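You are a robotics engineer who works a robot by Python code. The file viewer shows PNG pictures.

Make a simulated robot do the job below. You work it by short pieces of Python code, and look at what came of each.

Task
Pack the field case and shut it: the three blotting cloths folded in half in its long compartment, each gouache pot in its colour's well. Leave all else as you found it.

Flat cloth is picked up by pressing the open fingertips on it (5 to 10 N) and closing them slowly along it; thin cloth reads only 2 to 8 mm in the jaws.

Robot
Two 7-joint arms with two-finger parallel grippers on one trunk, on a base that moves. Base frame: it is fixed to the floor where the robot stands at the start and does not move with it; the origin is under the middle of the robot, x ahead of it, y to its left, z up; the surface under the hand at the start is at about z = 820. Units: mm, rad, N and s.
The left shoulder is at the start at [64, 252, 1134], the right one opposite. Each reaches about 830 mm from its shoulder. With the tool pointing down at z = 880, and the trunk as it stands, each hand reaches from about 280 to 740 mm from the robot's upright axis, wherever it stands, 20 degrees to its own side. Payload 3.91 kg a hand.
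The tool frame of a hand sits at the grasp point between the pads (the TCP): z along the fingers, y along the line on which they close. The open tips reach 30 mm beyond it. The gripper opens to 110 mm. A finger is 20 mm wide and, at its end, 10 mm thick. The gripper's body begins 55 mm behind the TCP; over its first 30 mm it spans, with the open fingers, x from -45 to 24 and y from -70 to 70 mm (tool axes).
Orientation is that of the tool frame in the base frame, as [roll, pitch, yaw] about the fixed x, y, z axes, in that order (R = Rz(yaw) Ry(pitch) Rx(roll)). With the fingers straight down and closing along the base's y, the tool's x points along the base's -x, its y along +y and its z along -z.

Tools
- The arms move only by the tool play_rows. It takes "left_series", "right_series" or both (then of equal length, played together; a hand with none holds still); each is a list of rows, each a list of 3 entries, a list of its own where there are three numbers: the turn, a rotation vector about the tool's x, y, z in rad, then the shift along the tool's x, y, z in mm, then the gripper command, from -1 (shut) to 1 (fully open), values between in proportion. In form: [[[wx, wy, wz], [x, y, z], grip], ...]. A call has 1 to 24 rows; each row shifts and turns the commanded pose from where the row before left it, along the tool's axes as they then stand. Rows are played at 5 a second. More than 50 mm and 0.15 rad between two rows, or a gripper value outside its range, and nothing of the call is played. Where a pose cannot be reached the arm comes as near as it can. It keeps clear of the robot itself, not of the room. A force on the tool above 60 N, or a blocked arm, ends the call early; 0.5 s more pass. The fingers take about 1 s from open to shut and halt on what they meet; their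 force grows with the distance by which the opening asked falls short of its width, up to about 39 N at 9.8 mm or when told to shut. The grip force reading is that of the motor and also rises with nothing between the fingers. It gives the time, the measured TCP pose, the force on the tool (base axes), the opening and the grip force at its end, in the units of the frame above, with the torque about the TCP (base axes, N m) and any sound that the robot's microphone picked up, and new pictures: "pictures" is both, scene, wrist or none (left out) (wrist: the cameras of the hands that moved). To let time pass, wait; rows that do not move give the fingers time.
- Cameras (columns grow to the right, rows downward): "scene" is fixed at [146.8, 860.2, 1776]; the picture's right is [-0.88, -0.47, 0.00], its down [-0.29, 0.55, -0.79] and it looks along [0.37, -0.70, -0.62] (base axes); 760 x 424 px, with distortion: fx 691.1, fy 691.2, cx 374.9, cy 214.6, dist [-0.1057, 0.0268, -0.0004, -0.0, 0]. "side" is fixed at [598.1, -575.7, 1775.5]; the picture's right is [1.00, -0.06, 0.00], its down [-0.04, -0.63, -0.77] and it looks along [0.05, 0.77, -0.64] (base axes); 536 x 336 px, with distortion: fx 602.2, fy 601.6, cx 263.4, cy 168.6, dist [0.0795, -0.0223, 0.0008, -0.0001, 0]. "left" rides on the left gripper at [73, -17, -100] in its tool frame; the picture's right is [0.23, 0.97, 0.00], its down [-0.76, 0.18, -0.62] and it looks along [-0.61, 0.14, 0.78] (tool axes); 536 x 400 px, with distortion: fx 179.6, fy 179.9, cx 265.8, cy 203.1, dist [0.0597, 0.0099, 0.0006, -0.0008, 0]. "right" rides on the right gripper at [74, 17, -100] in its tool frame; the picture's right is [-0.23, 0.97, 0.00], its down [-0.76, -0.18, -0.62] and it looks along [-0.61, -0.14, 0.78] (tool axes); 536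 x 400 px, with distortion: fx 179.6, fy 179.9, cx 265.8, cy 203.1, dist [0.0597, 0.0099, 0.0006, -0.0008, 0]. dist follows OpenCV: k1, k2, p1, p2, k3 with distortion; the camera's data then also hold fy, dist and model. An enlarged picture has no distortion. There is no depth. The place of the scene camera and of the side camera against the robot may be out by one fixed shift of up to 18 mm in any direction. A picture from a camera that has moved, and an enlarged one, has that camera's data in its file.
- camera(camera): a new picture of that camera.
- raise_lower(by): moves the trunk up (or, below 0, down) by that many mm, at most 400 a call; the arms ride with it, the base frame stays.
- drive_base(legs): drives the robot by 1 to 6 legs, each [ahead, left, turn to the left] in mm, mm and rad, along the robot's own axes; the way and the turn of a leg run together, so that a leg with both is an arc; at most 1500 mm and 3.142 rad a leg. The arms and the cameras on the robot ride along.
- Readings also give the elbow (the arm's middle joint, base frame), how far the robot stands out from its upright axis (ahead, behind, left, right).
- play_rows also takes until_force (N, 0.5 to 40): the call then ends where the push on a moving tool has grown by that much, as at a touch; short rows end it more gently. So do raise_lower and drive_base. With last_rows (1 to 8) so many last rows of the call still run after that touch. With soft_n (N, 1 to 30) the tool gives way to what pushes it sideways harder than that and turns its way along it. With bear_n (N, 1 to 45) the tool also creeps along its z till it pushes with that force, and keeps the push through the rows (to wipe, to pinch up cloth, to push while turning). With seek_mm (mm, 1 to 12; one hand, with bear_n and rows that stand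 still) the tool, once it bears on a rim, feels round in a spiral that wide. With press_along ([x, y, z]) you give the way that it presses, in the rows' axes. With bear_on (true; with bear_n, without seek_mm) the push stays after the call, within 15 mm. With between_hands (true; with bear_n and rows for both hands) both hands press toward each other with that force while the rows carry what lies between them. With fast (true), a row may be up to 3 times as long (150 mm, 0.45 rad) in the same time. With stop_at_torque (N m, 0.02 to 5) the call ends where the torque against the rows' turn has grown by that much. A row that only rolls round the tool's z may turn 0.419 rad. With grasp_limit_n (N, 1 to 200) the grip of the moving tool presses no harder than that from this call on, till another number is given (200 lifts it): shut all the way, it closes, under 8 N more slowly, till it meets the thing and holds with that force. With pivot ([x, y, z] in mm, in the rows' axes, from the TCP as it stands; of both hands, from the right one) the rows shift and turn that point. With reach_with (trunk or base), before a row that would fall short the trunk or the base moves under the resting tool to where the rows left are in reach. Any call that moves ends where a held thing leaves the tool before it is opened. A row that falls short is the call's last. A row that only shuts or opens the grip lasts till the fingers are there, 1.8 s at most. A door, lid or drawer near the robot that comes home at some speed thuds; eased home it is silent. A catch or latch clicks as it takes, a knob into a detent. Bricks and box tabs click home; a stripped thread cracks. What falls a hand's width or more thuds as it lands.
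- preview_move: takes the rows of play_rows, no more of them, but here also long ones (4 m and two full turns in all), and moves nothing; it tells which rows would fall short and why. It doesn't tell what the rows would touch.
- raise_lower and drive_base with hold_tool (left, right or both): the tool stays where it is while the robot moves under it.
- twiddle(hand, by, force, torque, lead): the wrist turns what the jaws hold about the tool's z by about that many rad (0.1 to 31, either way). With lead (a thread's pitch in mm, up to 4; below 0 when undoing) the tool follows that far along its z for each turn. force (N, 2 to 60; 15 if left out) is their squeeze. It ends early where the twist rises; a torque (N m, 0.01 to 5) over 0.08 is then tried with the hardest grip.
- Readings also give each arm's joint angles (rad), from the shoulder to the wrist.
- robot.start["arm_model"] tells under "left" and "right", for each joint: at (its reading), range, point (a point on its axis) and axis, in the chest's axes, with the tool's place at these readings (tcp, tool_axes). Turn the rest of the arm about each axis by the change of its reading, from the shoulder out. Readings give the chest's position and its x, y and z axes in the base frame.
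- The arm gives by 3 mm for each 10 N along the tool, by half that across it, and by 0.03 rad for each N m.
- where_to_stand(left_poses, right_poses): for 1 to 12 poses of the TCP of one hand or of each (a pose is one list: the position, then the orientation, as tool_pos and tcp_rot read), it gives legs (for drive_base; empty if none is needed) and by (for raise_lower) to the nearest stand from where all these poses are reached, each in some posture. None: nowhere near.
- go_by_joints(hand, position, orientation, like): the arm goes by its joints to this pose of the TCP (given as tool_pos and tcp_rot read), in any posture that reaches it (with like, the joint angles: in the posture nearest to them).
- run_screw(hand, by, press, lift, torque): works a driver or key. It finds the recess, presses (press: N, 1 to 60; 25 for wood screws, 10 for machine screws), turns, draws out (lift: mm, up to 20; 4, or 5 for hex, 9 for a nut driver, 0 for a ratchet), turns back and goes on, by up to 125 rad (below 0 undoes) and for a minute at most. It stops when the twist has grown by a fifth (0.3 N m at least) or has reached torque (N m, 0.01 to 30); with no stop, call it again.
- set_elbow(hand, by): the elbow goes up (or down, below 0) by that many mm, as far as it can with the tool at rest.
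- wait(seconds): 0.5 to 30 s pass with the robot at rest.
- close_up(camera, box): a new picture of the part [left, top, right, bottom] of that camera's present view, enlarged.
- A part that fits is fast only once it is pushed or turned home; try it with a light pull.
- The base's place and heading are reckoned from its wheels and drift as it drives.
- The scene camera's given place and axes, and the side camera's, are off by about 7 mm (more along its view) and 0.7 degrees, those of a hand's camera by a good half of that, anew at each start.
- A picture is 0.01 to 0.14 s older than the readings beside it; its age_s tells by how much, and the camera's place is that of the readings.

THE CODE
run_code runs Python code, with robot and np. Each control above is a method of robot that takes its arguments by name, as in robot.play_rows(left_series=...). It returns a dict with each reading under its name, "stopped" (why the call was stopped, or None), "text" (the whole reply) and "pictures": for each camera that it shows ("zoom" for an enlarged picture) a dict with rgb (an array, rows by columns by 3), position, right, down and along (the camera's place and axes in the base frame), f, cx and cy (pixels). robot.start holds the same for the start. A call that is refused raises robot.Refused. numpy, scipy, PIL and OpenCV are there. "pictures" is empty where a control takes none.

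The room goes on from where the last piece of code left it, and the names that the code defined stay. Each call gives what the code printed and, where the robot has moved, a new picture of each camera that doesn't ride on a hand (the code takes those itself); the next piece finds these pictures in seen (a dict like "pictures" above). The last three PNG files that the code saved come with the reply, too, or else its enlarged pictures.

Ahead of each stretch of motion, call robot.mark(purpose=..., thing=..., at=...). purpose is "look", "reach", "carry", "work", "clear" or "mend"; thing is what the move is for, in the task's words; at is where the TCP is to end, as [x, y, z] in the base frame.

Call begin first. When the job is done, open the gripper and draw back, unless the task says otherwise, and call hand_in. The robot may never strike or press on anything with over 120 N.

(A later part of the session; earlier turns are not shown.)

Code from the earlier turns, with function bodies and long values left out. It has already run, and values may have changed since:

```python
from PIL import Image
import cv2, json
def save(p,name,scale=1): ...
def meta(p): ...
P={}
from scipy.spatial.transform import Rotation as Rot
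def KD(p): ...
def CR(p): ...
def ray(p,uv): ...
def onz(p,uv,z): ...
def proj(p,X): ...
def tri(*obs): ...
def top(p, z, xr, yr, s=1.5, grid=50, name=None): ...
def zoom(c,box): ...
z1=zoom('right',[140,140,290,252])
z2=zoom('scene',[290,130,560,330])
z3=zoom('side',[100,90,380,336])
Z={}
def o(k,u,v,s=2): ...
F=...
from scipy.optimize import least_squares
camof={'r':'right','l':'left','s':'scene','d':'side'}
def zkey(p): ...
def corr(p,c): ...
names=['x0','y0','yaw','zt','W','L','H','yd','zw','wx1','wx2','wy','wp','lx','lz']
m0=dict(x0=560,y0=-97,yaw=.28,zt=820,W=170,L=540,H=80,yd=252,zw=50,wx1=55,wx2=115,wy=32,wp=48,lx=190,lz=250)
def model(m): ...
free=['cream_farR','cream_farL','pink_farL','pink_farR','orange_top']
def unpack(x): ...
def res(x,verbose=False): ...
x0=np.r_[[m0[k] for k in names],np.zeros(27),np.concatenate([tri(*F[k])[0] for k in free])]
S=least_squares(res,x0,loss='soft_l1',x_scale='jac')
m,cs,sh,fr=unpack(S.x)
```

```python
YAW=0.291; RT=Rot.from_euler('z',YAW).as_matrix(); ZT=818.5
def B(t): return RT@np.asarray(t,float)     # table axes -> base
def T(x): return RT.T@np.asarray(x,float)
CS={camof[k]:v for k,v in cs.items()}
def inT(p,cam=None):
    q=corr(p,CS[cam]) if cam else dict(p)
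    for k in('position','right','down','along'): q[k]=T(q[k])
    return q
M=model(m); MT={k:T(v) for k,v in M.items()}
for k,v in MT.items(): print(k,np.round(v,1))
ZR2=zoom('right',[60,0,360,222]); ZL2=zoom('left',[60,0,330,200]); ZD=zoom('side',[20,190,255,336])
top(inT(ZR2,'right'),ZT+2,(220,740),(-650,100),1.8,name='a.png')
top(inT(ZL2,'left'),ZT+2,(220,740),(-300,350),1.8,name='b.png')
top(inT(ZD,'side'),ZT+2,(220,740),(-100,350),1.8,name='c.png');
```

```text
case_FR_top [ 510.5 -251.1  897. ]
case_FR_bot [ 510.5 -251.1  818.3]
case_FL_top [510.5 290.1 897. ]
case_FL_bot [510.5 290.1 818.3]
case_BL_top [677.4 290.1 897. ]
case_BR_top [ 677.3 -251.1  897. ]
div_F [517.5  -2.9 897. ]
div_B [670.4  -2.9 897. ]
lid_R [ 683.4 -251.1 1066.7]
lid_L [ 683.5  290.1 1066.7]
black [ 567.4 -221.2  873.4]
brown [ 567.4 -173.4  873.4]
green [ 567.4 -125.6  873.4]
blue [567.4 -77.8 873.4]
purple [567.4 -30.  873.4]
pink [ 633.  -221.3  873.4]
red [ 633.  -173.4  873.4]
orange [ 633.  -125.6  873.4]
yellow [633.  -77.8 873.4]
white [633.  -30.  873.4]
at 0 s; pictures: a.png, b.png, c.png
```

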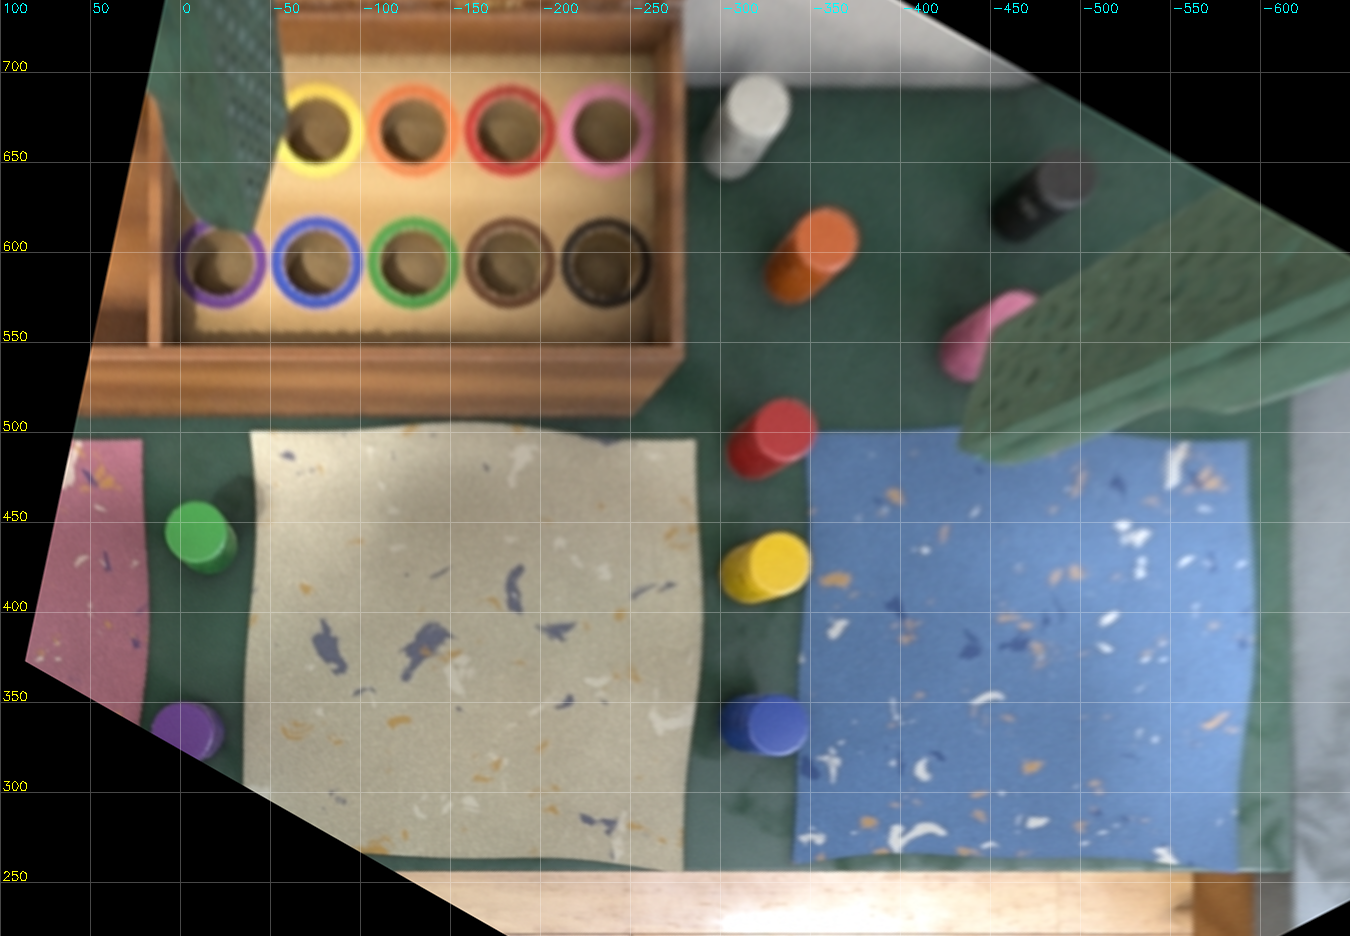

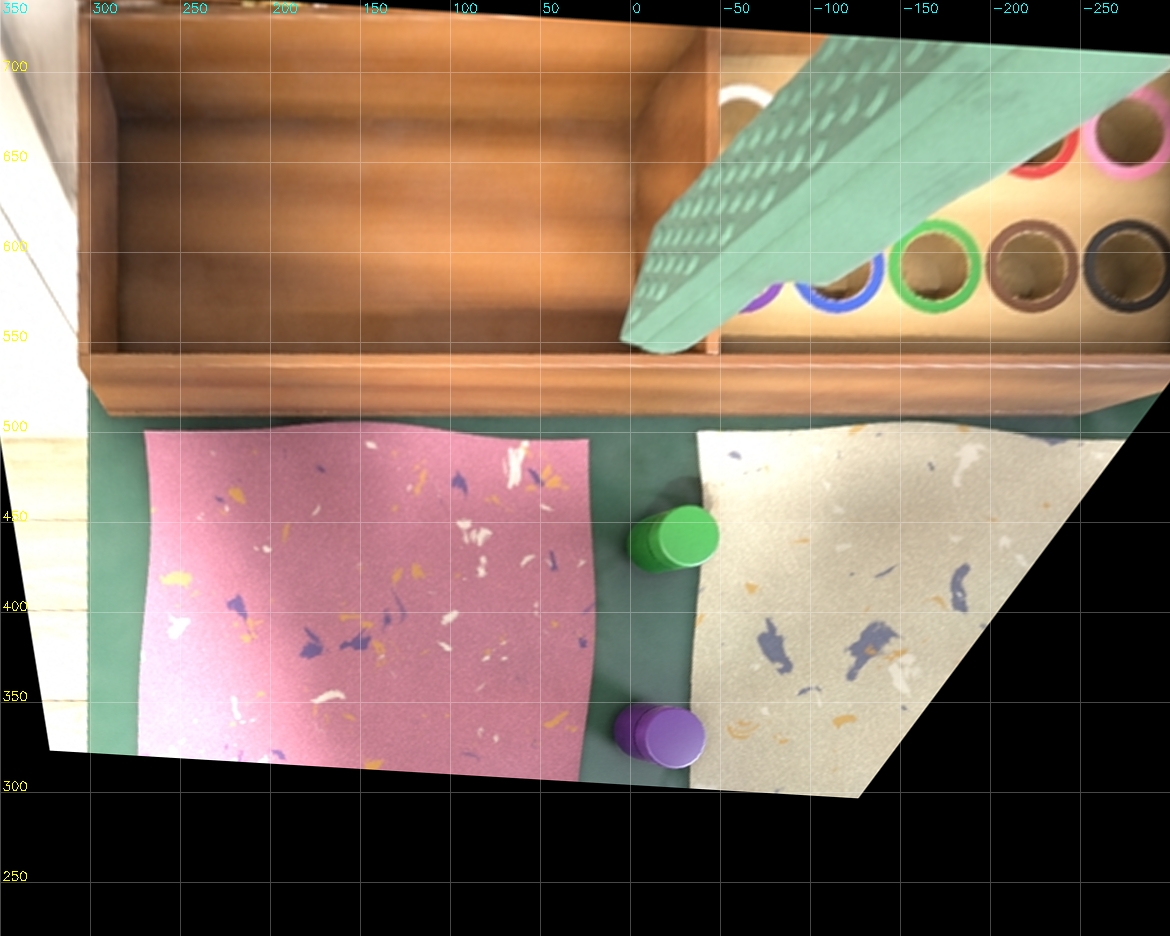

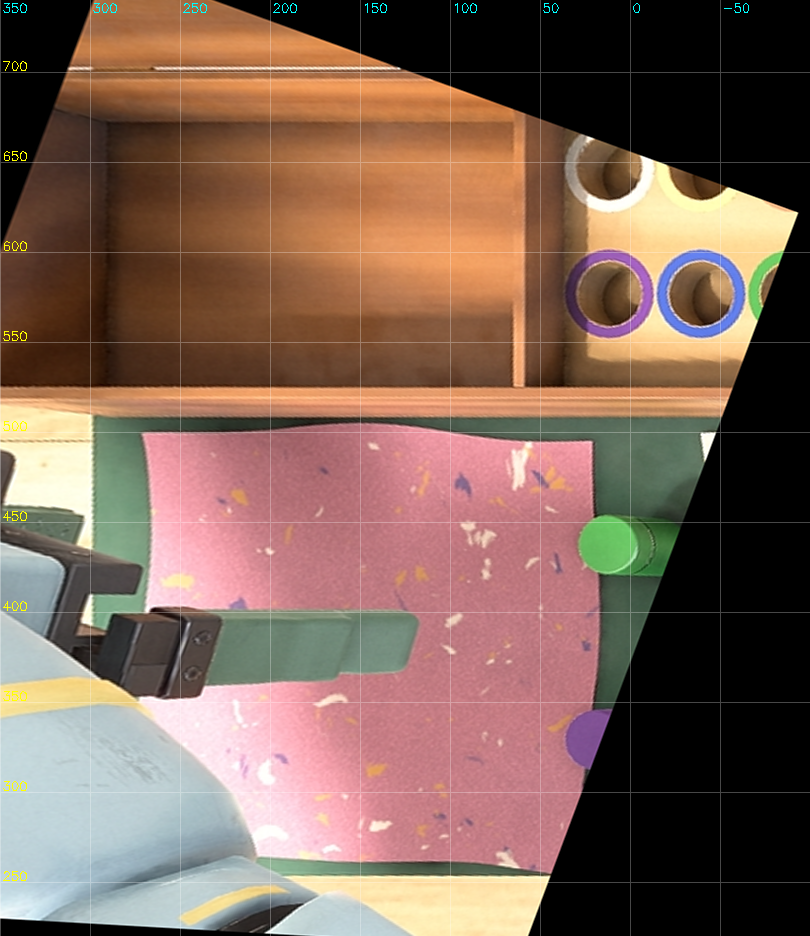

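```python
def pose(r,h): return np.array(r[h+'_tool_pos'],float), Rot.from_euler('xyz',r[h+'_tcp_rot']).as_matrix()
def drawbox(im,p,pos,R,lo,hi,s,col=(255,0,0)):
    C=np.array([[x,y,z] for x in(lo[0],hi[0]) for y in(lo[1],hi[1]) for z in(lo[2],hi[2])],float)
    uv=(proj(p,C@R.T+pos)+.5)*s-.5
    for i in range(8):
        for j in range(i):
            if bin(i^j).count('1')==1: cv2.line(im,tuple(np.round(uv[i]).astype(int)),tuple(np.round(uv[j]).astype(int)),col,1,cv2.LINE_AA)
def big(p,s): return cv2.resize(np.asarray(p['rgb']).astype(np.uint8),None,fx=s,fy=s,interpolation=cv2.INTER_CUBIC)
for nm,c,box,h in [('a.png','scene',[380,0,620,190],'right'),('b.png','side',[0,0,200,300],'right'),('c.png','scene',[300,130,560,370],'left')]:
    z=zoom(c,box); im=big(z,2); q=corr(z,CS[c])
    for h in('left','right'):
        pos,R=pose(robot.start,h)
        drawbox(im,q,pos,R,(-45,-70,-85),(24,70,-55),2); drawbox(im,q,pos,R,(-10,55,-55),(10,65,30),2,(255,255,0)); drawbox(im,q,pos,R,(-10,-65,-55),(10,-55,30),2,(255,255,0))
        drawbox(im,q,pos,R,(-60,-60,-200),(60,60,-135),2,(0,0,255))
    Image.fromarray(im).save(nm)
```

```text
at 0 s; pictures: a.png, b.png, c.png
```

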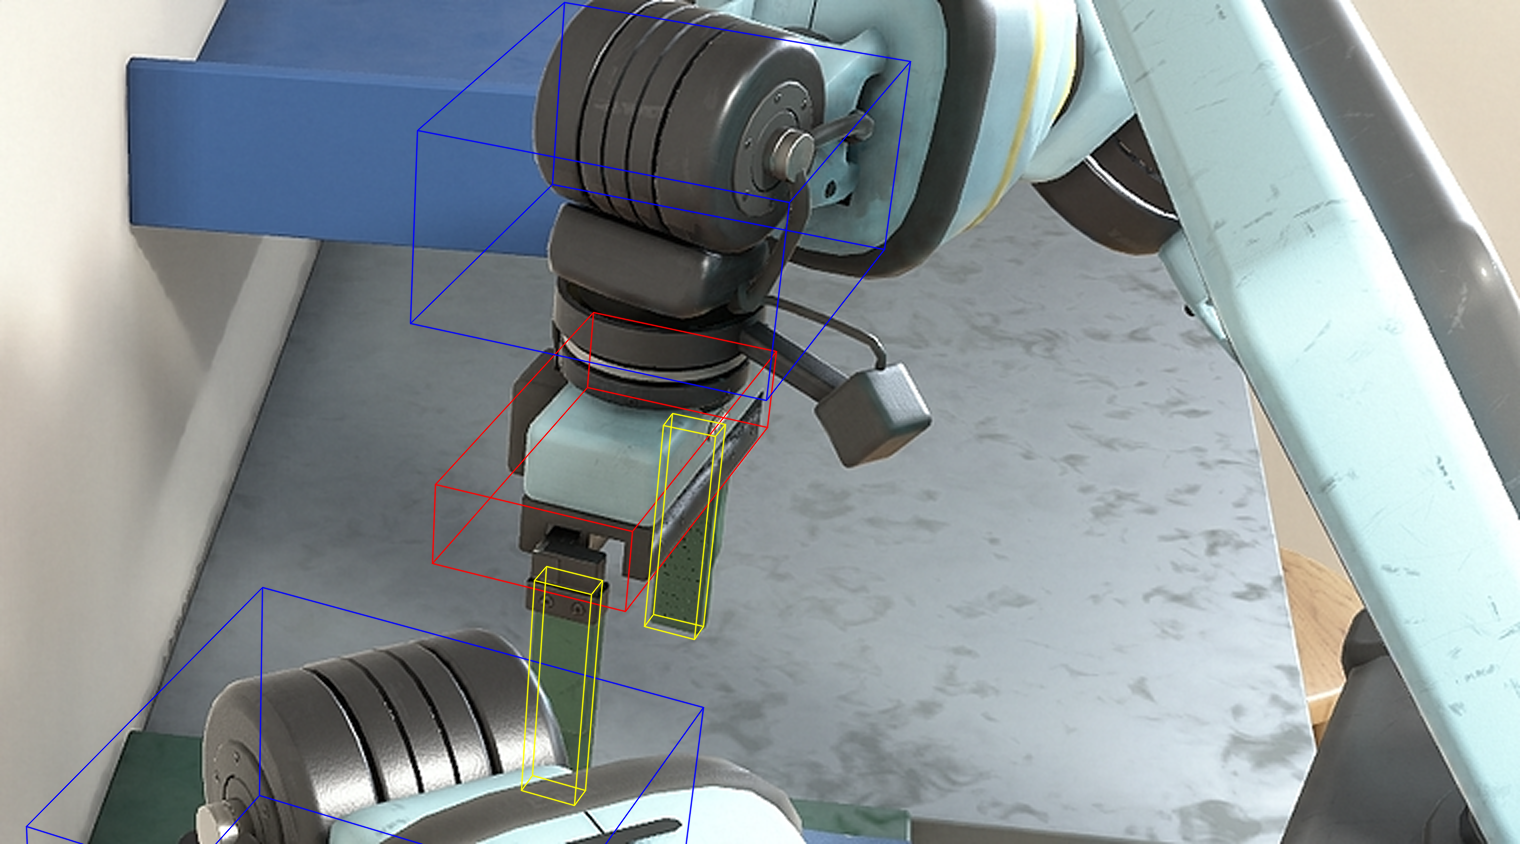

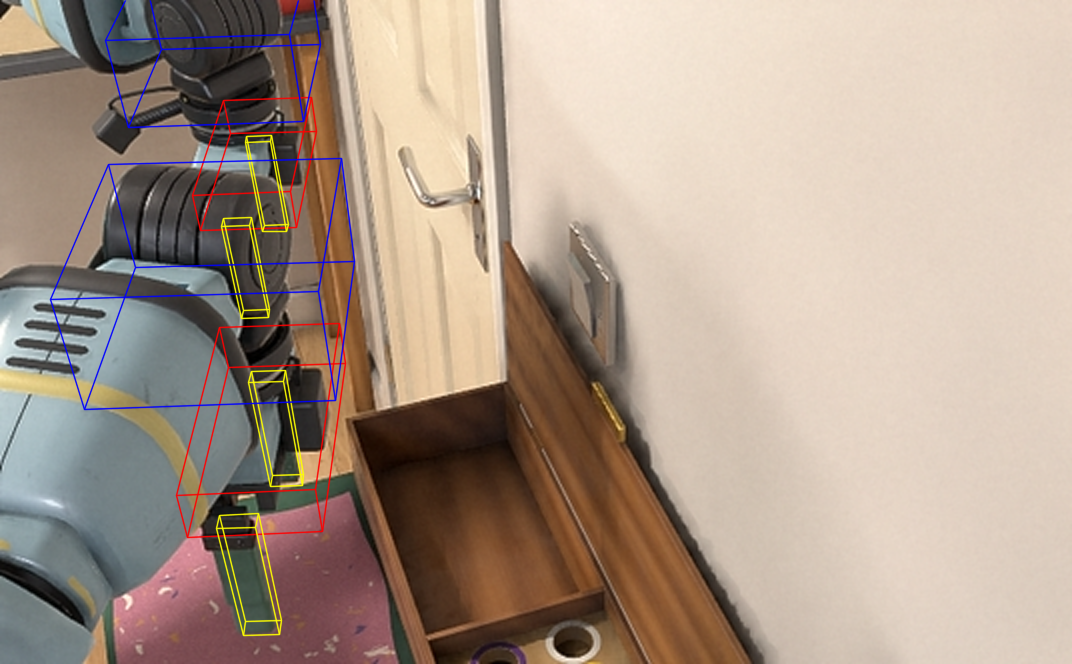

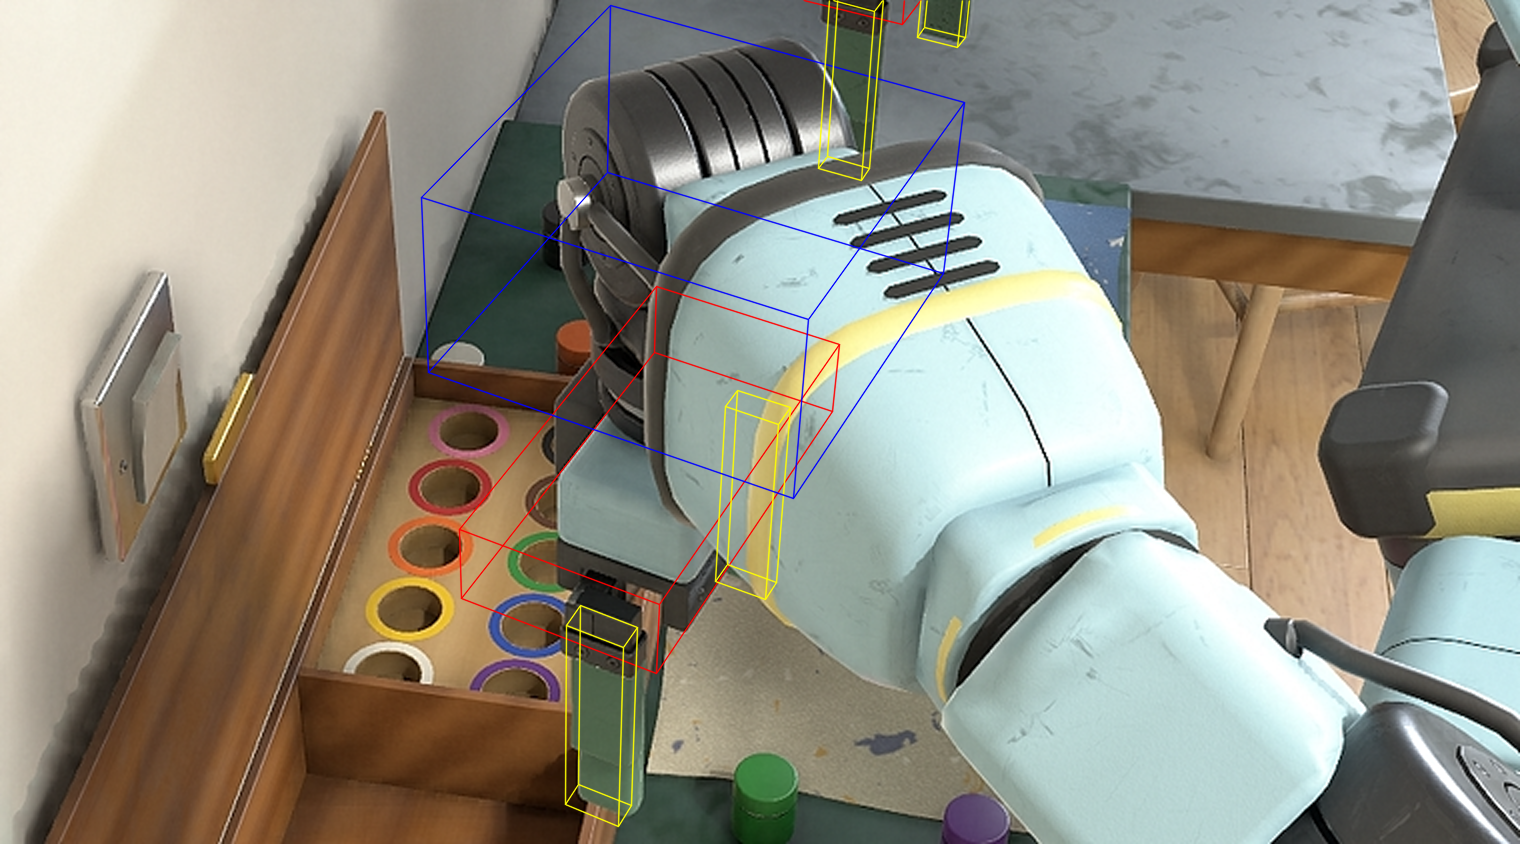

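```python
ST={'r':robot.start}
def cur(h):
    p,R=pose(ST['r'],h); return T(p),RT.T@R
def G(w): return float(np.clip(-1+2*w/110,-1,1))
def ori(xdeg,tilt=0,side=0):
    # fingers down; tool x at xdeg from table a axis; tilt>0: fingers point toward the wall; side>0: fingers point to the left
    x=np.array([np.cos(np.radians(xdeg)),np.sin(np.radians(xdeg)),0]); z=np.array([0,0,-1.]); R=np.stack([x,np.cross(z,x),z],1)
    return Rot.from_euler('x',side,degrees=True).as_matrix()@Rot.from_euler('y',-tilt,degrees=True).as_matrix()@R
def tcp(tip,R): return np.asarray(tip,float)-30*R[:,2]
def torows(p0,R0,seq):
    rows=[];p,R=p0,R0
    for q,Q,w in seq:
        rows.append([Rot.from_matrix(R.T@Q).as_rotvec().tolist(),(R.T@(np.asarray(q,float)-p)).tolist(),G(w)]); p,R=np.asarray(q,float),Q
    return rows
def base6(p,R): return B(p).tolist()+Rot.from_matrix(RT@R).as_euler('xyz').tolist()
def clothkeys(bc,off,xd):
    k=[]
    for tip,t in [((381,bc+off,900),0),((381,bc+off,820),0),((381,bc+off,960),0),((420,bc+off,1030),0),((560,141+off,1030),20),((650,141+off,1000),30),((650,141+off,920),30),((560,141+off,845),12)]:
        R=ori(xd,t); k.append((tcp(tip,R),R,45))
    return k
for nm,bc in [('pink',147),('cream',-161),('blue',-469)]:
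  for xr in (90,-90):
    L=clothkeys(bc,88,90); Rr=clothkeys(bc,-88,xr)
    r=robot.preview_move(left_series=torows(*cur('left'),L),right_series=torows(*cur('right'),Rr))
    print(nm,xr,r['text'])
```

```text
pink 90 left hand would fall short: row 1, 2, 3 (row 1: joint 4 at its end (1 is at the shoulder); short by 27.0 mm and 0.122 rad; another posture of the arm reaches the last pose; with reach_with the robot looks for a place from which the rows are in reach)
right hand would fall short: row 4, 5, 6, 7, 8 (row 4: the arm would meet the robot's body; short by 79.0 mm and 0.0 rad; no clear posture reaches the last pose from here; it does with the base 71.0 mm ahead and 71.0 to the left; it does with the tool turned by [0.244, 0.07, 0.052] rad about the base axes; with reach_with the robot looks for a place from which the rows are in reach)
pink -90 left hand would fall short: row 1, 2, 3 (row 1: joint 4 at its end (1 is at the shoulder); short by 27.0 mm and 0.14 rad; another posture of the arm reaches the last pose; with reach_with the robot looks for a place from which the rows are in reach)
right hand would fall short: row 1, 2, 3, 4, 5, 6, 7, 8 (row 1: joint 7 at its end (1 is at the shoulder); short by 43.0 mm and 0.227 rad; no clear posture reaches the last pose from here; it does with the base 71.0 mm ahead and 71.0 to the left; it does with the tool turned by [0.227, -0.122, 0.035] rad about the base axes; with reach_with the robot looks for a place from which the rows are in reach)
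cream 90 left hand would fall short: row 1, 2, 3, 4, 5 (row 1: joint 2 at its end (1 is at the shoulder); short by 84.0 mm and 0.279 rad; another posture of the arm reaches the last pose; with reach_with the robot looks for a place from which the rows are in reach)
right hand would fall short: row 5, 6, 7, 8 (row 5: the arm would meet the robot's body; short by 47.0 mm and 0.052 rad; no clear posture reaches the last pose from here; it does with the base 71.0 mm ahead and 71.0 to the left; it does with the tool turned by [0.244, 0.07, 0.052] rad about the base axes; with reach_with the robot looks for a place from which the rows are in reach)
cream -90 left hand would fall short: row 1, 2, 3, 4, 5 (row 1: joint 2 at its end (1 is at the shoulder); short by 83.0 mm and 0.279 rad; another posture of the arm reaches the last pose; with reach_with the robot looks for a place from which the rows are in reach)
right hand would fall short: row 1, 2, 3, 4, 5, 6, 7, 8 (row 1: joint 7 at its end (1 is at the shoulder); short by 89.0 mm and 0.559 rad; no clear posture reaches the last pose from here; it does with the base 71.0 mm ahead and 71.0 to the left; it does with the tool turned by [0.227, -0.122, 0.035] rad about the base axes; with reach_with the robot looks for a place from which the rows are in reach)
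blue 90 left hand would fall short: row 1, 2, 3, 4, 5 (row 1: joint 2 at its end (1 is at the shoulder); short by 405.0 mm and 0.82 rad; another posture of the arm reaches the last pose; with reach_with the robot looks for a place from which the rows are in reach)
right hand would fall short: row 5, 6, 7, 8 (row 5: the arm would meet the robot's body; short by 48.0 mm and 0.035 rad; no clear posture reaches the last pose from here; it does with the base 71.0 mm ahead and 71.0 to the left; it does with the tool turned by [0.244, 0.07, 0.052] rad about the base axes; with reach_with the robot looks for a place from which the rows are in reach)
blue -90 left hand would fall short: row 1, 2, 3, 4, 5 (row 1: joint 2 at its end (1 is at the shoulder); short by 405.0 mm and 0.82 rad; another posture of the arm reaches the last pose; with reach_with the robot looks for a place from which the rows are in reach)
right hand would fall short: row 1, 2, 3, 4, 5, 6, 7, 8 (row 1: joint 7 at its end (1 is at the shoulder); short by 246.0 mm and 0.908 rad; no clear posture reaches the last pose from here; it does with the base 71.0 mm ahead and 71.0 to the left; it does with the tool turned by [0.227, -0.122, 0.035] rad about the base axes; with reach_with the robot looks for a place from which the rows are in reach)
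at 0 s; pictures: scene, side
```

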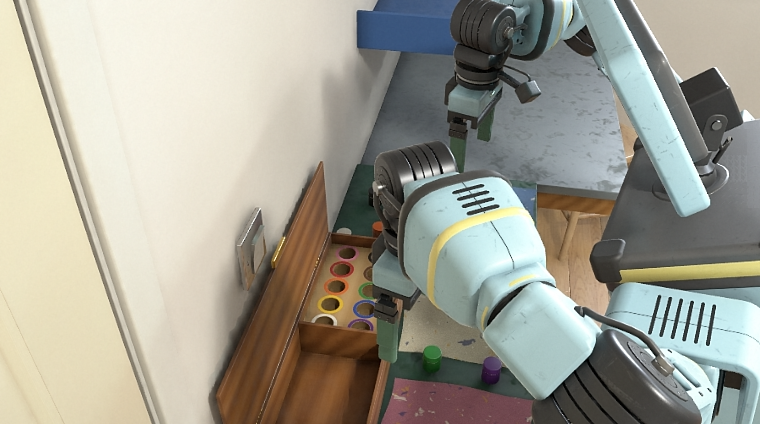

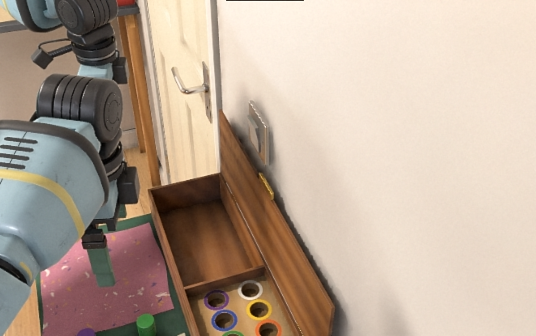

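```python
AM=robot.start['arm_model']
def rod(a,t):
    K=np.array([[0,-a[2],a[1]],[a[2],0,-a[0]],[-a[1],a[0],0]]); return np.eye(3)+np.sin(t)*K+(1-np.cos(t))*K@K
ARM={h:dict(at=np.array(AM[h]['at']),pt=np.array(AM[h]['point']),ax=np.array([np.array(a)/np.linalg.norm(a) for a in AM[h]['axis']]),tcp=np.array(AM[h]['tcp']),R=np.array(AM[h]['tool_axes']).T,rg=np.array(AM[h]['range'])) for h in AM}
def fk(h,q):
    A=ARM[h]; R=np.eye(3); t=np.zeros(3); pts=[];axs=[]
    for i in range(7):
        pts.append(R@A['pt'][i]+t); axs.append(R@A['ax'][i])
        Ri=rod(A['ax'][i],q[i]-A['at'][i]); t=t+R@(A['pt'][i]-Ri@A['pt'][i]); R=R@Ri
    return R@A['tcp']+t,R@A['R'],np.array(pts),np.array(axs)
def chest(r): return np.array(r['chest position'],float),np.array(r['chest axes'],float).T
cp,cR=chest(robot.start)
for h in('left','right'):
    p,R,pts,_=fk(h,ARM[h]['at']); print(h,cp+cR@p,np.round(cR@R,2).tolist())
    p,R,pts,axs=fk(h,np.zeros(7)); print(np.round(pts,0).tolist(),np.round(axs,2).tolist(),np.round(p),np.round(R,2).tolist())
def ik(h,p,R,q0,it=60,pull=0.0):
    A=ARM[h]; q=np.array(q0,float); lo,hi=A['rg'][:,0],A['rg'][:,1]
    for k in range(it):
        pp,RR,pts,axs=fk(h,q); e=np.r_[(p-pp)/300,Rot.from_matrix(R@RR.T).as_rotvec()]
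        if np.linalg.norm(e)<2e-4 and (pull==0 or k>it-15): break
        J=np.concatenate([np.cross(axs,pp-pts).T/300,axs.T]); Ji=J.T@np.linalg.inv(J@J.T+1e-3*np.eye(6))
        dq=Ji@e
        if pull and k<=it-15:
            g=-(np.exp(-(hi-q)/.25)-np.exp(-(q-lo)/.25)); dq+=(np.eye(7)-np.linalg.pinv(J)@J)@g*pull
        n=np.abs(dq).max(); q=np.clip(q+dq*min(1,.3/max(n,1e-9)),lo,hi)
    return q,np.linalg.norm(e)
for nm,poses in [('pink',147),('cream',-161),('blue',-469)]:
    bc=poses
    L=[base6(tcp((381,bc+88,z),ori(90)),ori(90)) for z in(820,1000)]; Rr=[base6(tcp((381,bc-88,z),ori(90)),ori(90)) for z in(820,1000)]
    print(nm,robot.where_to_stand(left_poses=L,right_poses=Rr)['text'])
    L+=[base6(k[0],k[1]) for k in clothkeys(bc,88,90)[4:]]; Rr+=[base6(k[0],k[1]) for k in clothkeys(bc,-88,90)[4:]]
    print(nm,'+lay',robot.where_to_stand(left_poses=L,right_poses=Rr)['text'])
```

```text
left [ 378.9213   325.3     1178.51936] [[-1.0, 0.0, 0.0], [0.0, 1.0, 0.0], [-0.0, 0.0, -1.0]]
[[20.0, 182.0, 0.0], [20.0, 252.0, 0.0], [20.0, 252.0, -100.0], [50.0, 252.0, -333.0], [20.0, 252.0, -431.0], [20.0, 252.0, -640.0], [20.0, 252.0, -695.0]] [[0.0, -1.0, 0.0], [1.0, 0.0, -0.0], [0.0, 0.0, 1.0], [-0.0, -1.0, 0.0], [0.0, 0.0, 1.0], [-0.0, -1.0, 0.0], [0.0, 0.0, 1.0]] [  20.  252. -830.] [[-1.0, 0.0, -0.0], [0.0, 1.0, -0.0], [0.0, 0.0, -1.0]]
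right [ 433.0064   -15.5     1210.22762] [[-1.0, -0.0, -0.01], [-0.0, 1.0, -0.0], [0.01, -0.0, -1.0]]
[[20.0, -182.0, 0.0], [20.0, -252.0, 0.0], [20.0, -252.0, -100.0], [50.0, -252.0, -333.0], [20.0, -252.0, -431.0], [20.0, -252.0, -640.0], [20.0, -252.0, -695.0]] [[0.0, -1.0, 0.0], [-1.0, 0.0, -0.0], [0.0, -0.0, -1.0], [-0.0, -1.0, 0.0], [-0.0, -0.0, -1.0], [0.0, -1.0, 0.0], [0.0, -0.0, -1.0]] [  20. -252. -830.] [[-1.0, -0.0, 0.0], [-0.0, 1.0, -0.0], [-0.0, -0.0, -1.0]]
pink legs: [[0.0, 0.0, 0.262]]
by: 0.0
pink +lay legs: [[0.0, 75.0, 0.0], [0.0, 0.0, 0.262]]
by: 0.0
cream legs: []
by: 100.0
cream +lay legs: [[75.0, 0.0, 0.0], [0.0, 0.0, 0.262]]
by: 0.0
blue legs: [[150.0, -150.0, 0.0]]
by: 0.0
blue +lay legs: None
by: None
at 0 s; pictures: scene, side
```

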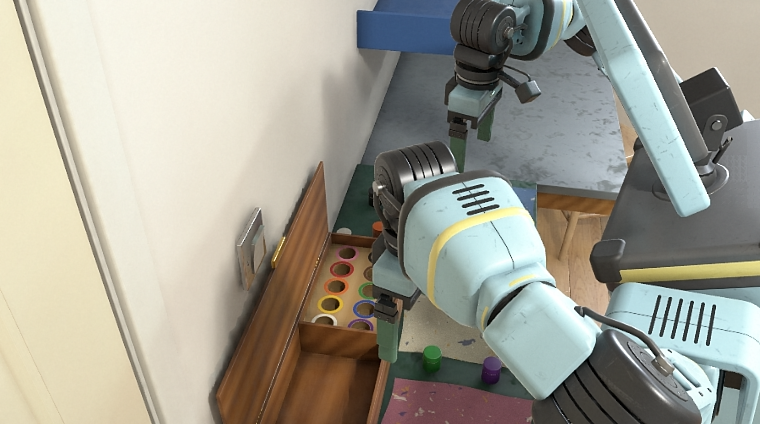

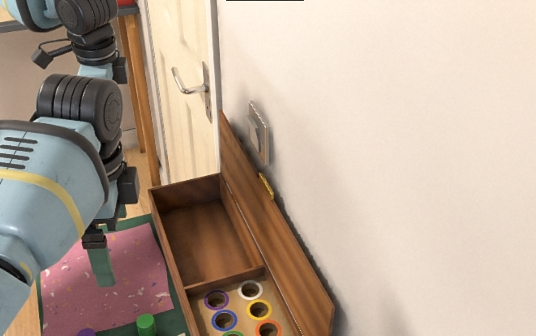

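```python
cp0=cp-np.array([2.1,-1,0]); cR0=cR
def tochest(p,R,stand,dz=0):
    a,b,psi=stand; Rz=Rot.from_euler('z',psi).as_matrix(); pr=Rz.T@(np.asarray(p)-np.array([a,b,dz])); return cR0.T@(pr-cp0),cR0.T@Rz.T@R
def fromchest(x,stand,dz=0):
    a,b,psi=stand; Rz=Rot.from_euler('z',psi).as_matrix(); return (np.asarray(x)@cR0.T+cp0)@Rz.T+np.array([a,b,dz])
rng=np.random.default_rng(0)
def margin(h,q): A=ARM[h]; return np.minimum(q-A['rg'][:,0],A['rg'][:,1]-q).min()
def sols(h,p,R,stand,n=25,dz=0):
    pc,Rc=tochest(p,R,stand,dz); A=ARM[h]; out=[]
    for i in range(n):
        q,e=ik(h,pc,Rc,rng.uniform(A['rg'][:,0],A['rg'][:,1]),70,.3)
        if e<2e-3 and not any(np.abs(q-s).max()<.35 for s in out): out.append(q)
    return sorted(out,key=lambda q:-margin(h,q))
st=(0,141,0)
for h,off,xds in(('left',88,(90,-90)),('right',-88,(90,-90))):
  for xd in xds:
    K=clothkeys(147,off,xd)
    for i in(1,6):
        for q in sols(h,K[i][0],K[i][1],st)[:4]:
            print(h,xd,i,np.round(q,2),round(margin(h,q),2),'elbow',np.round(fromchest(fk(h,q)[2][3],st)))
```

```text
left 90 1 [ 1.88  0.54 -1.71  2.11  1.34 -1.45  0.02] 0.4 elbow [ 358.  540. 1083.]
left 90 6 [ 2.09  0.39 -1.71  1.52  1.13 -1.25 -0.34] 0.76 elbow [ 382.  492. 1145.]
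left 90 6 [ 1.72  0.34 -1.18  1.52  0.79 -1.56 -0.55] 0.45 elbow [ 372.  479. 1043.]
left 90 6 [ 1.81  0.37 -1.31  1.52 -2.26  1.49  2.65] 0.35 elbow [ 376.  487. 1068.]
left 90 6 [ 1.22 -0.4  -0.06  1.52  2.76  1.77  1.65] 0.0 elbow [292. 263. 930.]
left -90 1 [ 2.08  0.5  -1.92  2.11 -1.72  1.27  0.06] 0.4 elbow [ 368.  528. 1136.]
left -90 6 [ 2.05  0.39 -1.66  1.52 -2.05  1.28 -0.35] 0.72 elbow [ 381.  493. 1135.]
left -90 6 [ 1.46  0.17 -0.77  1.52  0.44 -1.75  2.32] 0.26 elbow [351. 430. 971.]
left -90 6 [ 1.22 -0.4  -0.06  1.52  2.76  1.77 -1.5 ] 0.0 elbow [292. 263. 930.]
right 90 1 [ 1.9   0.51 -1.72  2.09 -1.79  1.44  0.04] 0.42 elbow [ 364. -246. 1086.]
right 90 6 [ 2.03  0.4  -1.63  1.52 -2.06  1.3  -0.36] 0.71 elbow [ 381. -211. 1130.]
right 90 6 [ 1.8   0.37 -1.29  1.52  0.87 -1.49  2.64] 0.36 elbow [ 375. -204. 1065.]
right 90 6 [ 1.22 -0.4  -0.05  1.52  2.76  1.77 -1.5 ] 0.0 elbow [292.  20. 930.]
right -90 1 [ 1.94  0.5  -1.77  2.09  1.37 -1.4   0.05] 0.42 elbow [ 366. -244. 1098.]
right -90 6 [ 2.11  0.39 -1.74  1.52  1.14 -1.23 -0.33] 0.78 elbow [ 381. -208. 1151.]
right -90 6 [ 1.75  0.36 -1.22  1.52  0.82 -1.53 -0.53] 0.48 elbow [ 373. -200. 1052.]
right -90 6 [ 1.79  0.37 -1.29  1.52 -2.28  1.5   2.64] 0.36 elbow [ 375. -204. 1064.]
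right -90 6 [ 1.22 -0.4  -0.05  1.52  2.76  1.77  1.64] 0.0 elbow [292.  21. 930.]
at 0 s; pictures: none, as the robot has not moved
```

```python
def emu6(p,R,stand):
    a,b,psi=stand; Rz=Rot.from_euler('z',psi).as_matrix(); pr=Rz.T@(np.asarray(p)-np.array([a,b,0])); return (pr+np.array([2.1,-1,0])).tolist()+Rot.from_matrix(Rz.T@R).as_euler('xyz').tolist()
def ok(tips,stand):
    L=[emu6(tcp((a,b+88,z),ori(90,t)),ori(90,t),stand) for a,b,z,t in tips]; Rr=[emu6(tcp((a,b-88,z),ori(90,t)),ori(90,t),stand) for a,b,z,t in tips]
    r=robot.where_to_stand(left_poses=L,right_poses=Rr); return r['legs'],r['by']
lay=[(500,141,1015,15),(650,141,1000,30),(650,141,920,30),(560,141,845,12)]
import time
t0=time.time()
for st in [(0,0,0),(0,40,0),(30,30,0),(0,80,0),(-30,100,0)]:
    print(st,'lay',ok(lay,st),'pink',ok([(381,147,820,0),(381,147,1000,0)],st),'cream',ok([(381,-161,820,0),(381,-161,1000,0)],st),round(time.time()-t0))
```

```text
(0, 0, 0) lay ([[75.0, 0.0, 0.0]], 0.0) pink ([], 0.0) cream ([[75.0, 0.0, 0.0]], 0.0) 1
(0, 40, 0) lay ([[75.0, 0.0, 0.0]], 0.0) pink ([], 0.0) cream ([[75.0, 0.0, 0.0]], 0.0) 1
(30, 30, 0) lay ([[75.0, 0.0, 0.0]], 0.0) pink ([], 0.0) cream ([[0.0, -75.0, 0.0]], 100.0) 2
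(0, 80, 0) lay ([[75.0, 0.0, 0.0]], 0.0) pink ([], 0.0) cream ([[75.0, 0.0, 0.0]], 0.0) 2
(-30, 100, 0) lay ([[75.0, 0.0, 0.0]], 0.0) pink ([], 0.0) cream ([[75.0, -75.0, 0.0]], 0.0) 3
at 0 s; pictures: scene, side
```

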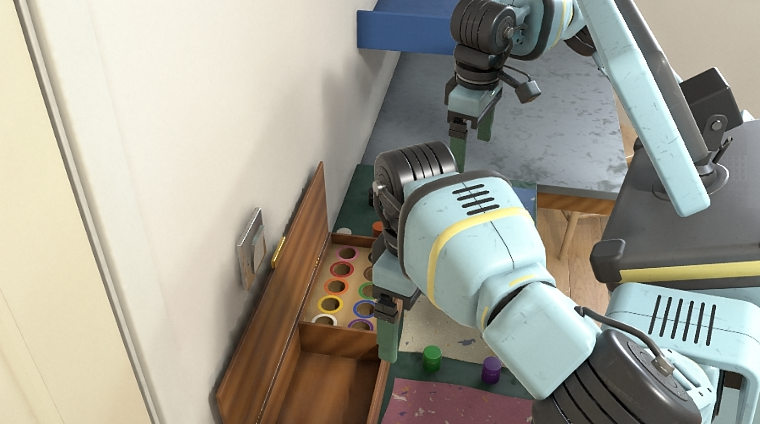

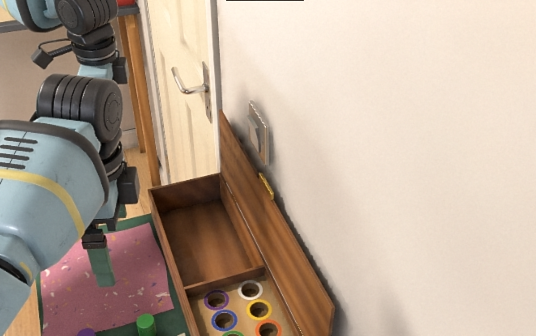

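```python
def ok1(h,tip,R,stand):
    r=robot.where_to_stand(**{h+'_poses':[emu6(tcp(tip,R),R,stand)]}); return 'ok' if r['legs']==[] and r['by']==0 else (r['legs'],r['by'])
for st in [(0,0,0),(0,80,0),(0,141,0),(-50,141,0)]:
    print(st)
    for a,b,z,t in lay+[(381,-161,820,0),(381,-161,1000,0)]:
        print('  ',(a,b,z,t),'L',ok1('left',(a,b+88,z),ori(90,t),st),'R',ok1('right',(a,b-88,z),ori(90,t),st),'R-90',ok1('right',(a,b-88,z),ori(-90,t),st))
```

```text
(0, 0, 0)
   (500, 141, 1015, 15) L ok R ok R-90 ok
   (650, 141, 1000, 30) L ok R ([[75.0, 0.0, 0.0]], 0.0) R-90 ([[75.0, 0.0, 0.0]], 0.0)
   (650, 141, 920, 30) L ok R ([[75.0, 0.0, 0.0]], 0.0) R-90 ([[75.0, 0.0, 0.0]], 0.0)
   (560, 141, 845, 12) L ok R ([[0.0, 75.0, 0.0]], 0.0) R-90 ([[0.0, 75.0, 0.0]], 0.0)
   (381, -161, 820, 0) L ok R ok R-90 ok
   (381, -161, 1000, 0) L ([], 100.0) R ok R-90 ok
(0, 80, 0)
   (500, 141, 1015, 15) L ok R ok R-90 ok
   (650, 141, 1000, 30) L ok R ([[0.0, 75.0, 0.0]], 0.0) R-90 ([[0.0, 75.0, 0.0]], 0.0)
   (650, 141, 920, 30) L ok R ([[75.0, 0.0, 0.0]], 0.0) R-90 ([[75.0, 0.0, 0.0]], 0.0)
   (560, 141, 845, 12) L ok R ok R-90 ok
   (381, -161, 820, 0) L ([], -100.0) R ok R-90 ok
   (381, -161, 1000, 0) L ([[75.0, 0.0, 0.0]], 0.0) R ok R-90 ok
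(0, 141, 0)
   (500, 141, 1015, 15) L ([], -100.0) R ok R-90 ok
   (650, 141, 1000, 30) L ok R ok R-90 ok
   (650, 141, 920, 30) L ok R ok R-90 ok
   (560, 141, 845, 12) L ok R ok R-90 ok
   (381, -161, 820, 0) L ([[0.0, -75.0, 0.0]], 0.0) R ok R-90 ok
   (381, -161, 1000, 0) L ([[75.0, -75.0, 0.0]], 0.0) R ok R-90 ok
(-50, 141, 0)
   (500, 141, 1015, 15) L ok R ok R-90 ok
   (650, 141, 1000, 30) L ([[75.0, 0.0, 0.0]], 0.0) R ([[75.0, 0.0, 0.0]], 0.0) R-90 ([[75.0, 0.0, 0.0]], 0.0)
   (650, 141, 920, 30) L ([[75.0, 0.0, 0.0]], 0.0) R ([[75.0, 0.0, 0.0]], 0.0) R-90 ([[75.0, 0.0, 0.0]], 0.0)
   (560, 141, 845, 12) L ([], -100.0) R ([], -100.0) R-90 ([], -100.0)
   (381, -161, 820, 0) L ([[75.0, -75.0, 0.0]], 0.0) R ok R-90 ok
   (381, -161, 1000, 0) L ([[150.0, -75.0, 0.0]], 0.0) R ok R-90 ok
at 0 s; pictures: scene, side
```

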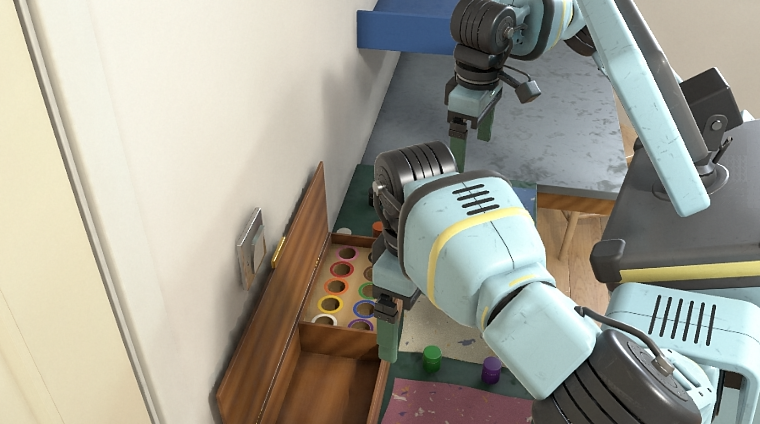

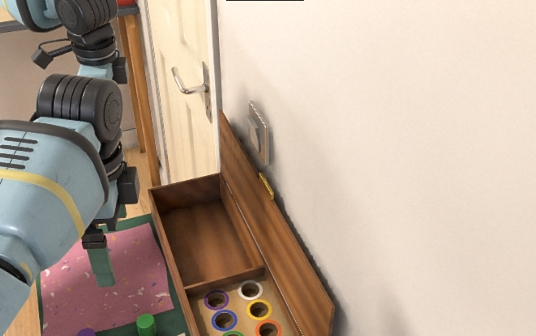

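```python
st=(8,141,0)
R=ori(115); tipL=(385,320,1020)
S_=sols('left',tcp(tipL,R),R,st,40)
for q in S_: print(np.round(q,2),round(margin('left',q),2),np.round(fromchest(fk('left',q)[2][3],st)))
pc,Rc=tochest(tcp(tipL,R),R,st)
qL,e=ik('left',pc,Rc,[2.2,0.7,-1.9,2.2,1.5,-1.4,0.4],80,0); print(np.round(qL,2),e)
for s in np.linspace(0,1,11):
    q=ARM['left']['at']*(1-s)+qL*s; p,RR,pts,_=fk('left',q); print(round(s,1),np.round(fromchest(p,st)),'z-axis',np.round(cR0@RR[:,2],2),'wrist',np.round(fromchest(pts[5],st)),'elbow',np.round(fromchest(pts[3],st)))
```

```text
[ 2.4   0.82 -1.61  2.22  1.9  -1.6   0.26] 0.3 [ 303.  617. 1220.]
[-0.46  2.36  1.21  2.22  2.   -1.4   0.18] 0.2 [ 281.  608. 1280.]
[ 2.28  0.82 -1.47  2.22 -1.28  1.69 -2.85] 0.15 [ 312.  616. 1195.]
[-0.65  2.33  1.43  2.22 -1.21  1.54 -2.9 ] 0.1 [ 297.  616. 1239.]
[ 2.46  0.82 -1.68  2.22  1.92 -1.56  0.24] 9.937185299154392e-05
0.0 [ 385.  467. 1179.] z-axis [ 0.  0. -1.] wrist [ 385.  466. 1369.] elbow [ 134.  645. 1345.]
0.1 [ 370.  517. 1170.] z-axis [ 0.05 -0.09 -1.  ] wrist [ 361.  534. 1359.] elbow [  92.  677. 1311.]
0.2 [ 359.  546. 1147.] z-axis [ 0.08 -0.19 -0.98] wrist [ 344.  583. 1333.] elbow [  67.  701. 1266.]
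0.3 [ 357.  551. 1118.] z-axis [ 0.09 -0.31 -0.95] wrist [ 339.  609. 1298.] elbow [  62.  718. 1216.]
0.4 [ 363.  535. 1091.] z-axis [ 0.08 -0.4  -0.91] wrist [ 348.  611. 1264.] elbow [  77.  726. 1170.]
0.5 [ 375.  500. 1071.] z-axis [ 0.04 -0.47 -0.88] wrist [ 367.  589. 1239.] elbow [ 110.  726. 1136.]
0.6 [ 386.  455. 1060.] z-axis [-0.01 -0.49 -0.87] wrist [ 387.  547. 1226.] elbow [ 153.  717. 1118.]
0.7 [ 391.  407. 1056.] z-axis [-0.06 -0.45 -0.89] wrist [ 403.  492. 1225.] elbow [ 201.  701. 1120.]
0.8 [ 391.  364. 1054.] z-axis [-0.08 -0.35 -0.93] wrist [ 407.  430. 1231.] elbow [ 246.  678. 1142.]
0.9 [ 387.  333. 1052.] z-axis [-0.07 -0.2  -0.98] wrist [ 400.  370. 1238.] elbow [ 280.  649. 1181.]
1.0 [ 385.  320. 1050.] z-axis [ 0.  0. -1.] wrist [ 385.  320. 1240.] elbow [ 299.  616. 1233.]
at 0 s; pictures: none, as the robot has not moved
```

```python
def upd(r,show=True):
    ST['r']=r
    if show:
        print('t',r['time'],'stopped',r['stopped'],'base',r.get('robot x, y, heading'),'chest',r.get('chest position'))
        for h in('left','right'):
            p,R=cur(h); print(' ',h,'tip',np.round(p+30*R[:,2],1),'z',np.round(R[:,2],3),'xdeg',round(np.degrees(np.arctan2(R[1,0],R[0,0])),1),'w',r[h+'_width'],'gf',r[h+'_gripper_force'],'F',np.round(T(r[h+'_ft_force']),1),'q',np.round(r[h+'_joint angles'],2))
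        ex=[l for l in r['text'].split('\n') if not any(l.startswith(k) for k in('time','left_','right_','trunk travel','robot x','stands out','chest'))]
        if ex: print('  >',' | '.join(ex))
    return r
robot.mark(purpose='reach',thing='pink blotting cloth',at=B((381,235,850)).tolist())
r=upd(robot.drive_base(legs=[[-14.5,142.5,0.290]]))
print(T([*r['robot x, y, heading'][:2],0]))
```

```text
t 2.3 stopped None base [-33.5, 132.1, 0.296] chest [9.6, 148.9, 1143.7]
  left tip [ 383.2  466.7 1148.6] z [ 0.001  0.006 -1.   ] xdeg -180.0 w 110.0 gf 0.1 F [0.  0.5 0.2] q [ 0.29  2.24  0.6   1.99  2.3  -1.58  0.69]
  right tip [ 438.3  125.6 1180.4] z [-0.009 -0.006 -1.   ] xdeg -179.8 w 110.0 gf 0.0 F [ 0.2  0.5 -0.2] q [ 2.67  0.22 -1.58  1.48 -0.96  1.75 -1.84]
[  5.80927966 136.1576743    0.        ]
at 2 s; pictures: scene, side
```

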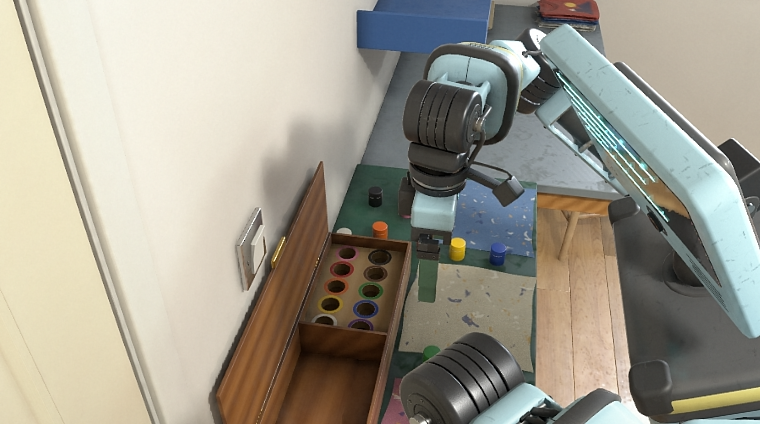

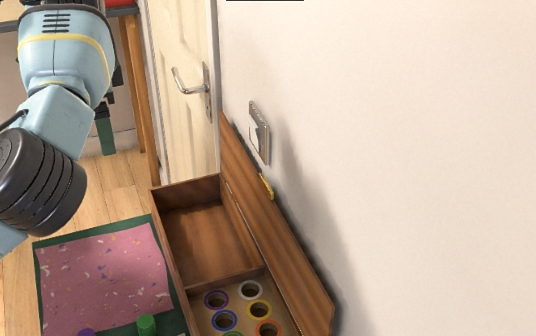

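```python
R=ori(115); b6=base6(tcp((385,320,1020),R),R)
r=upd(robot.go_by_joints(hand='left',position=b6[:3],orientation=b6[3:],like=[2.4,0.82,-1.61,2.22,1.9,-1.6,0.26]))
def outline(im,xr,yr,s,z):
    pass
def caseov(p,name=None,s=2,extra=()):
    im=big(p,s)
    def ln(P,Q,col=(0,255,255)):
        pts=proj(p,np.linspace(P,Q,25)); pts=pts[pts[:,0]>-5e3]
        if len(pts)>1: cv2.polylines(im,[np.round(((pts+.5)*s-.5)*16).astype(np.int32)],False,col,1,cv2.LINE_AA,4)
    a0,a1,b0,b1,zt,zr=510.5,677.3,-251.1,290.1,818.4,897
    for P,Q in [((a0,b0,zr),(a0,b1,zr)),((a0,b1,zr),(a1,b1,zr)),((a1,b1,zr),(a1,b0,zr)),((a1,b0,zr),(a0,b0,zr)),((a0,b0,zt),(a0,b1,zt)),((a0,b1,zt),(a0,b1,zr)),((a0,b0,zt),(a0,b0,zr)),((517.5,-2.9,zr),(670.4,-2.9,zr)),((683.4,b0,1066.7),(683.4,b1,1066.7)),((255,-617,zt),(255,301,zt)),((255,301,zt),(510,301,zt))]+list(extra): ln(np.array(P,float),np.array(Q,float))
    for k in ['black','brown','green','blue','purple','pink','red','orange','yellow','white']:
        t=np.linspace(0,2*np.pi,33); c=MT[k]+np.stack([np.cos(t),np.sin(t),0*t],1)*16.5; pts=proj(p,c)
        if (pts[:,0]>-5e3).all(): cv2.polylines(im,[np.round(((pts+.5)*s-.5)*16).astype(np.int32)],False,(0,255,255),1,cv2.LINE_AA,4)
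    if name: Image.fromarray(im).save(name)
    return im
# hand-camera corrections, kept in the camera's own axes
HC={}
for h in('left','right'):
    Rc=CR(P[h]); HC[h]=np.r_[Rc@CS[h][:3],Rc@CS[h][3:]]
def hc(p,h):
    Rc=CR(p); return inT(corr(p,np.r_[Rc.T@HC[h][:3],Rc.T@HC[h][3:]]))
def cam(h): return hc(robot.camera(camera=h)['pictures'][h],h)
def hz(h,box): return hc(zoom(h,box),h)
caseov(cam('left'),'a.png'); caseov(cam('right'),'b.png');
```

```text
t 7.3 stopped None base [-33.5, 132.2, 0.296] chest [9.9, 148.5, 1143.2]
  left tip [ 385.4  319.7 1020.4] z [-0.001 -0.001 -1.   ] xdeg 115.2 w 110.0 gf 0.0 F [ 0.   0.1 -0.1] q [ 2.41  0.82 -1.62  2.21  1.91 -1.6   0.25]
  right tip [ 438.4  125.1 1180.6] z [-0.009 -0.004 -1.   ] xdeg -179.8 w 110.0 gf 0.0 F [-0.  -0.1  0.2] q [ 2.67  0.22 -1.58  1.48 -0.96  1.76 -1.84]
at 7 s; pictures: scene, side, a.png, b.png
```

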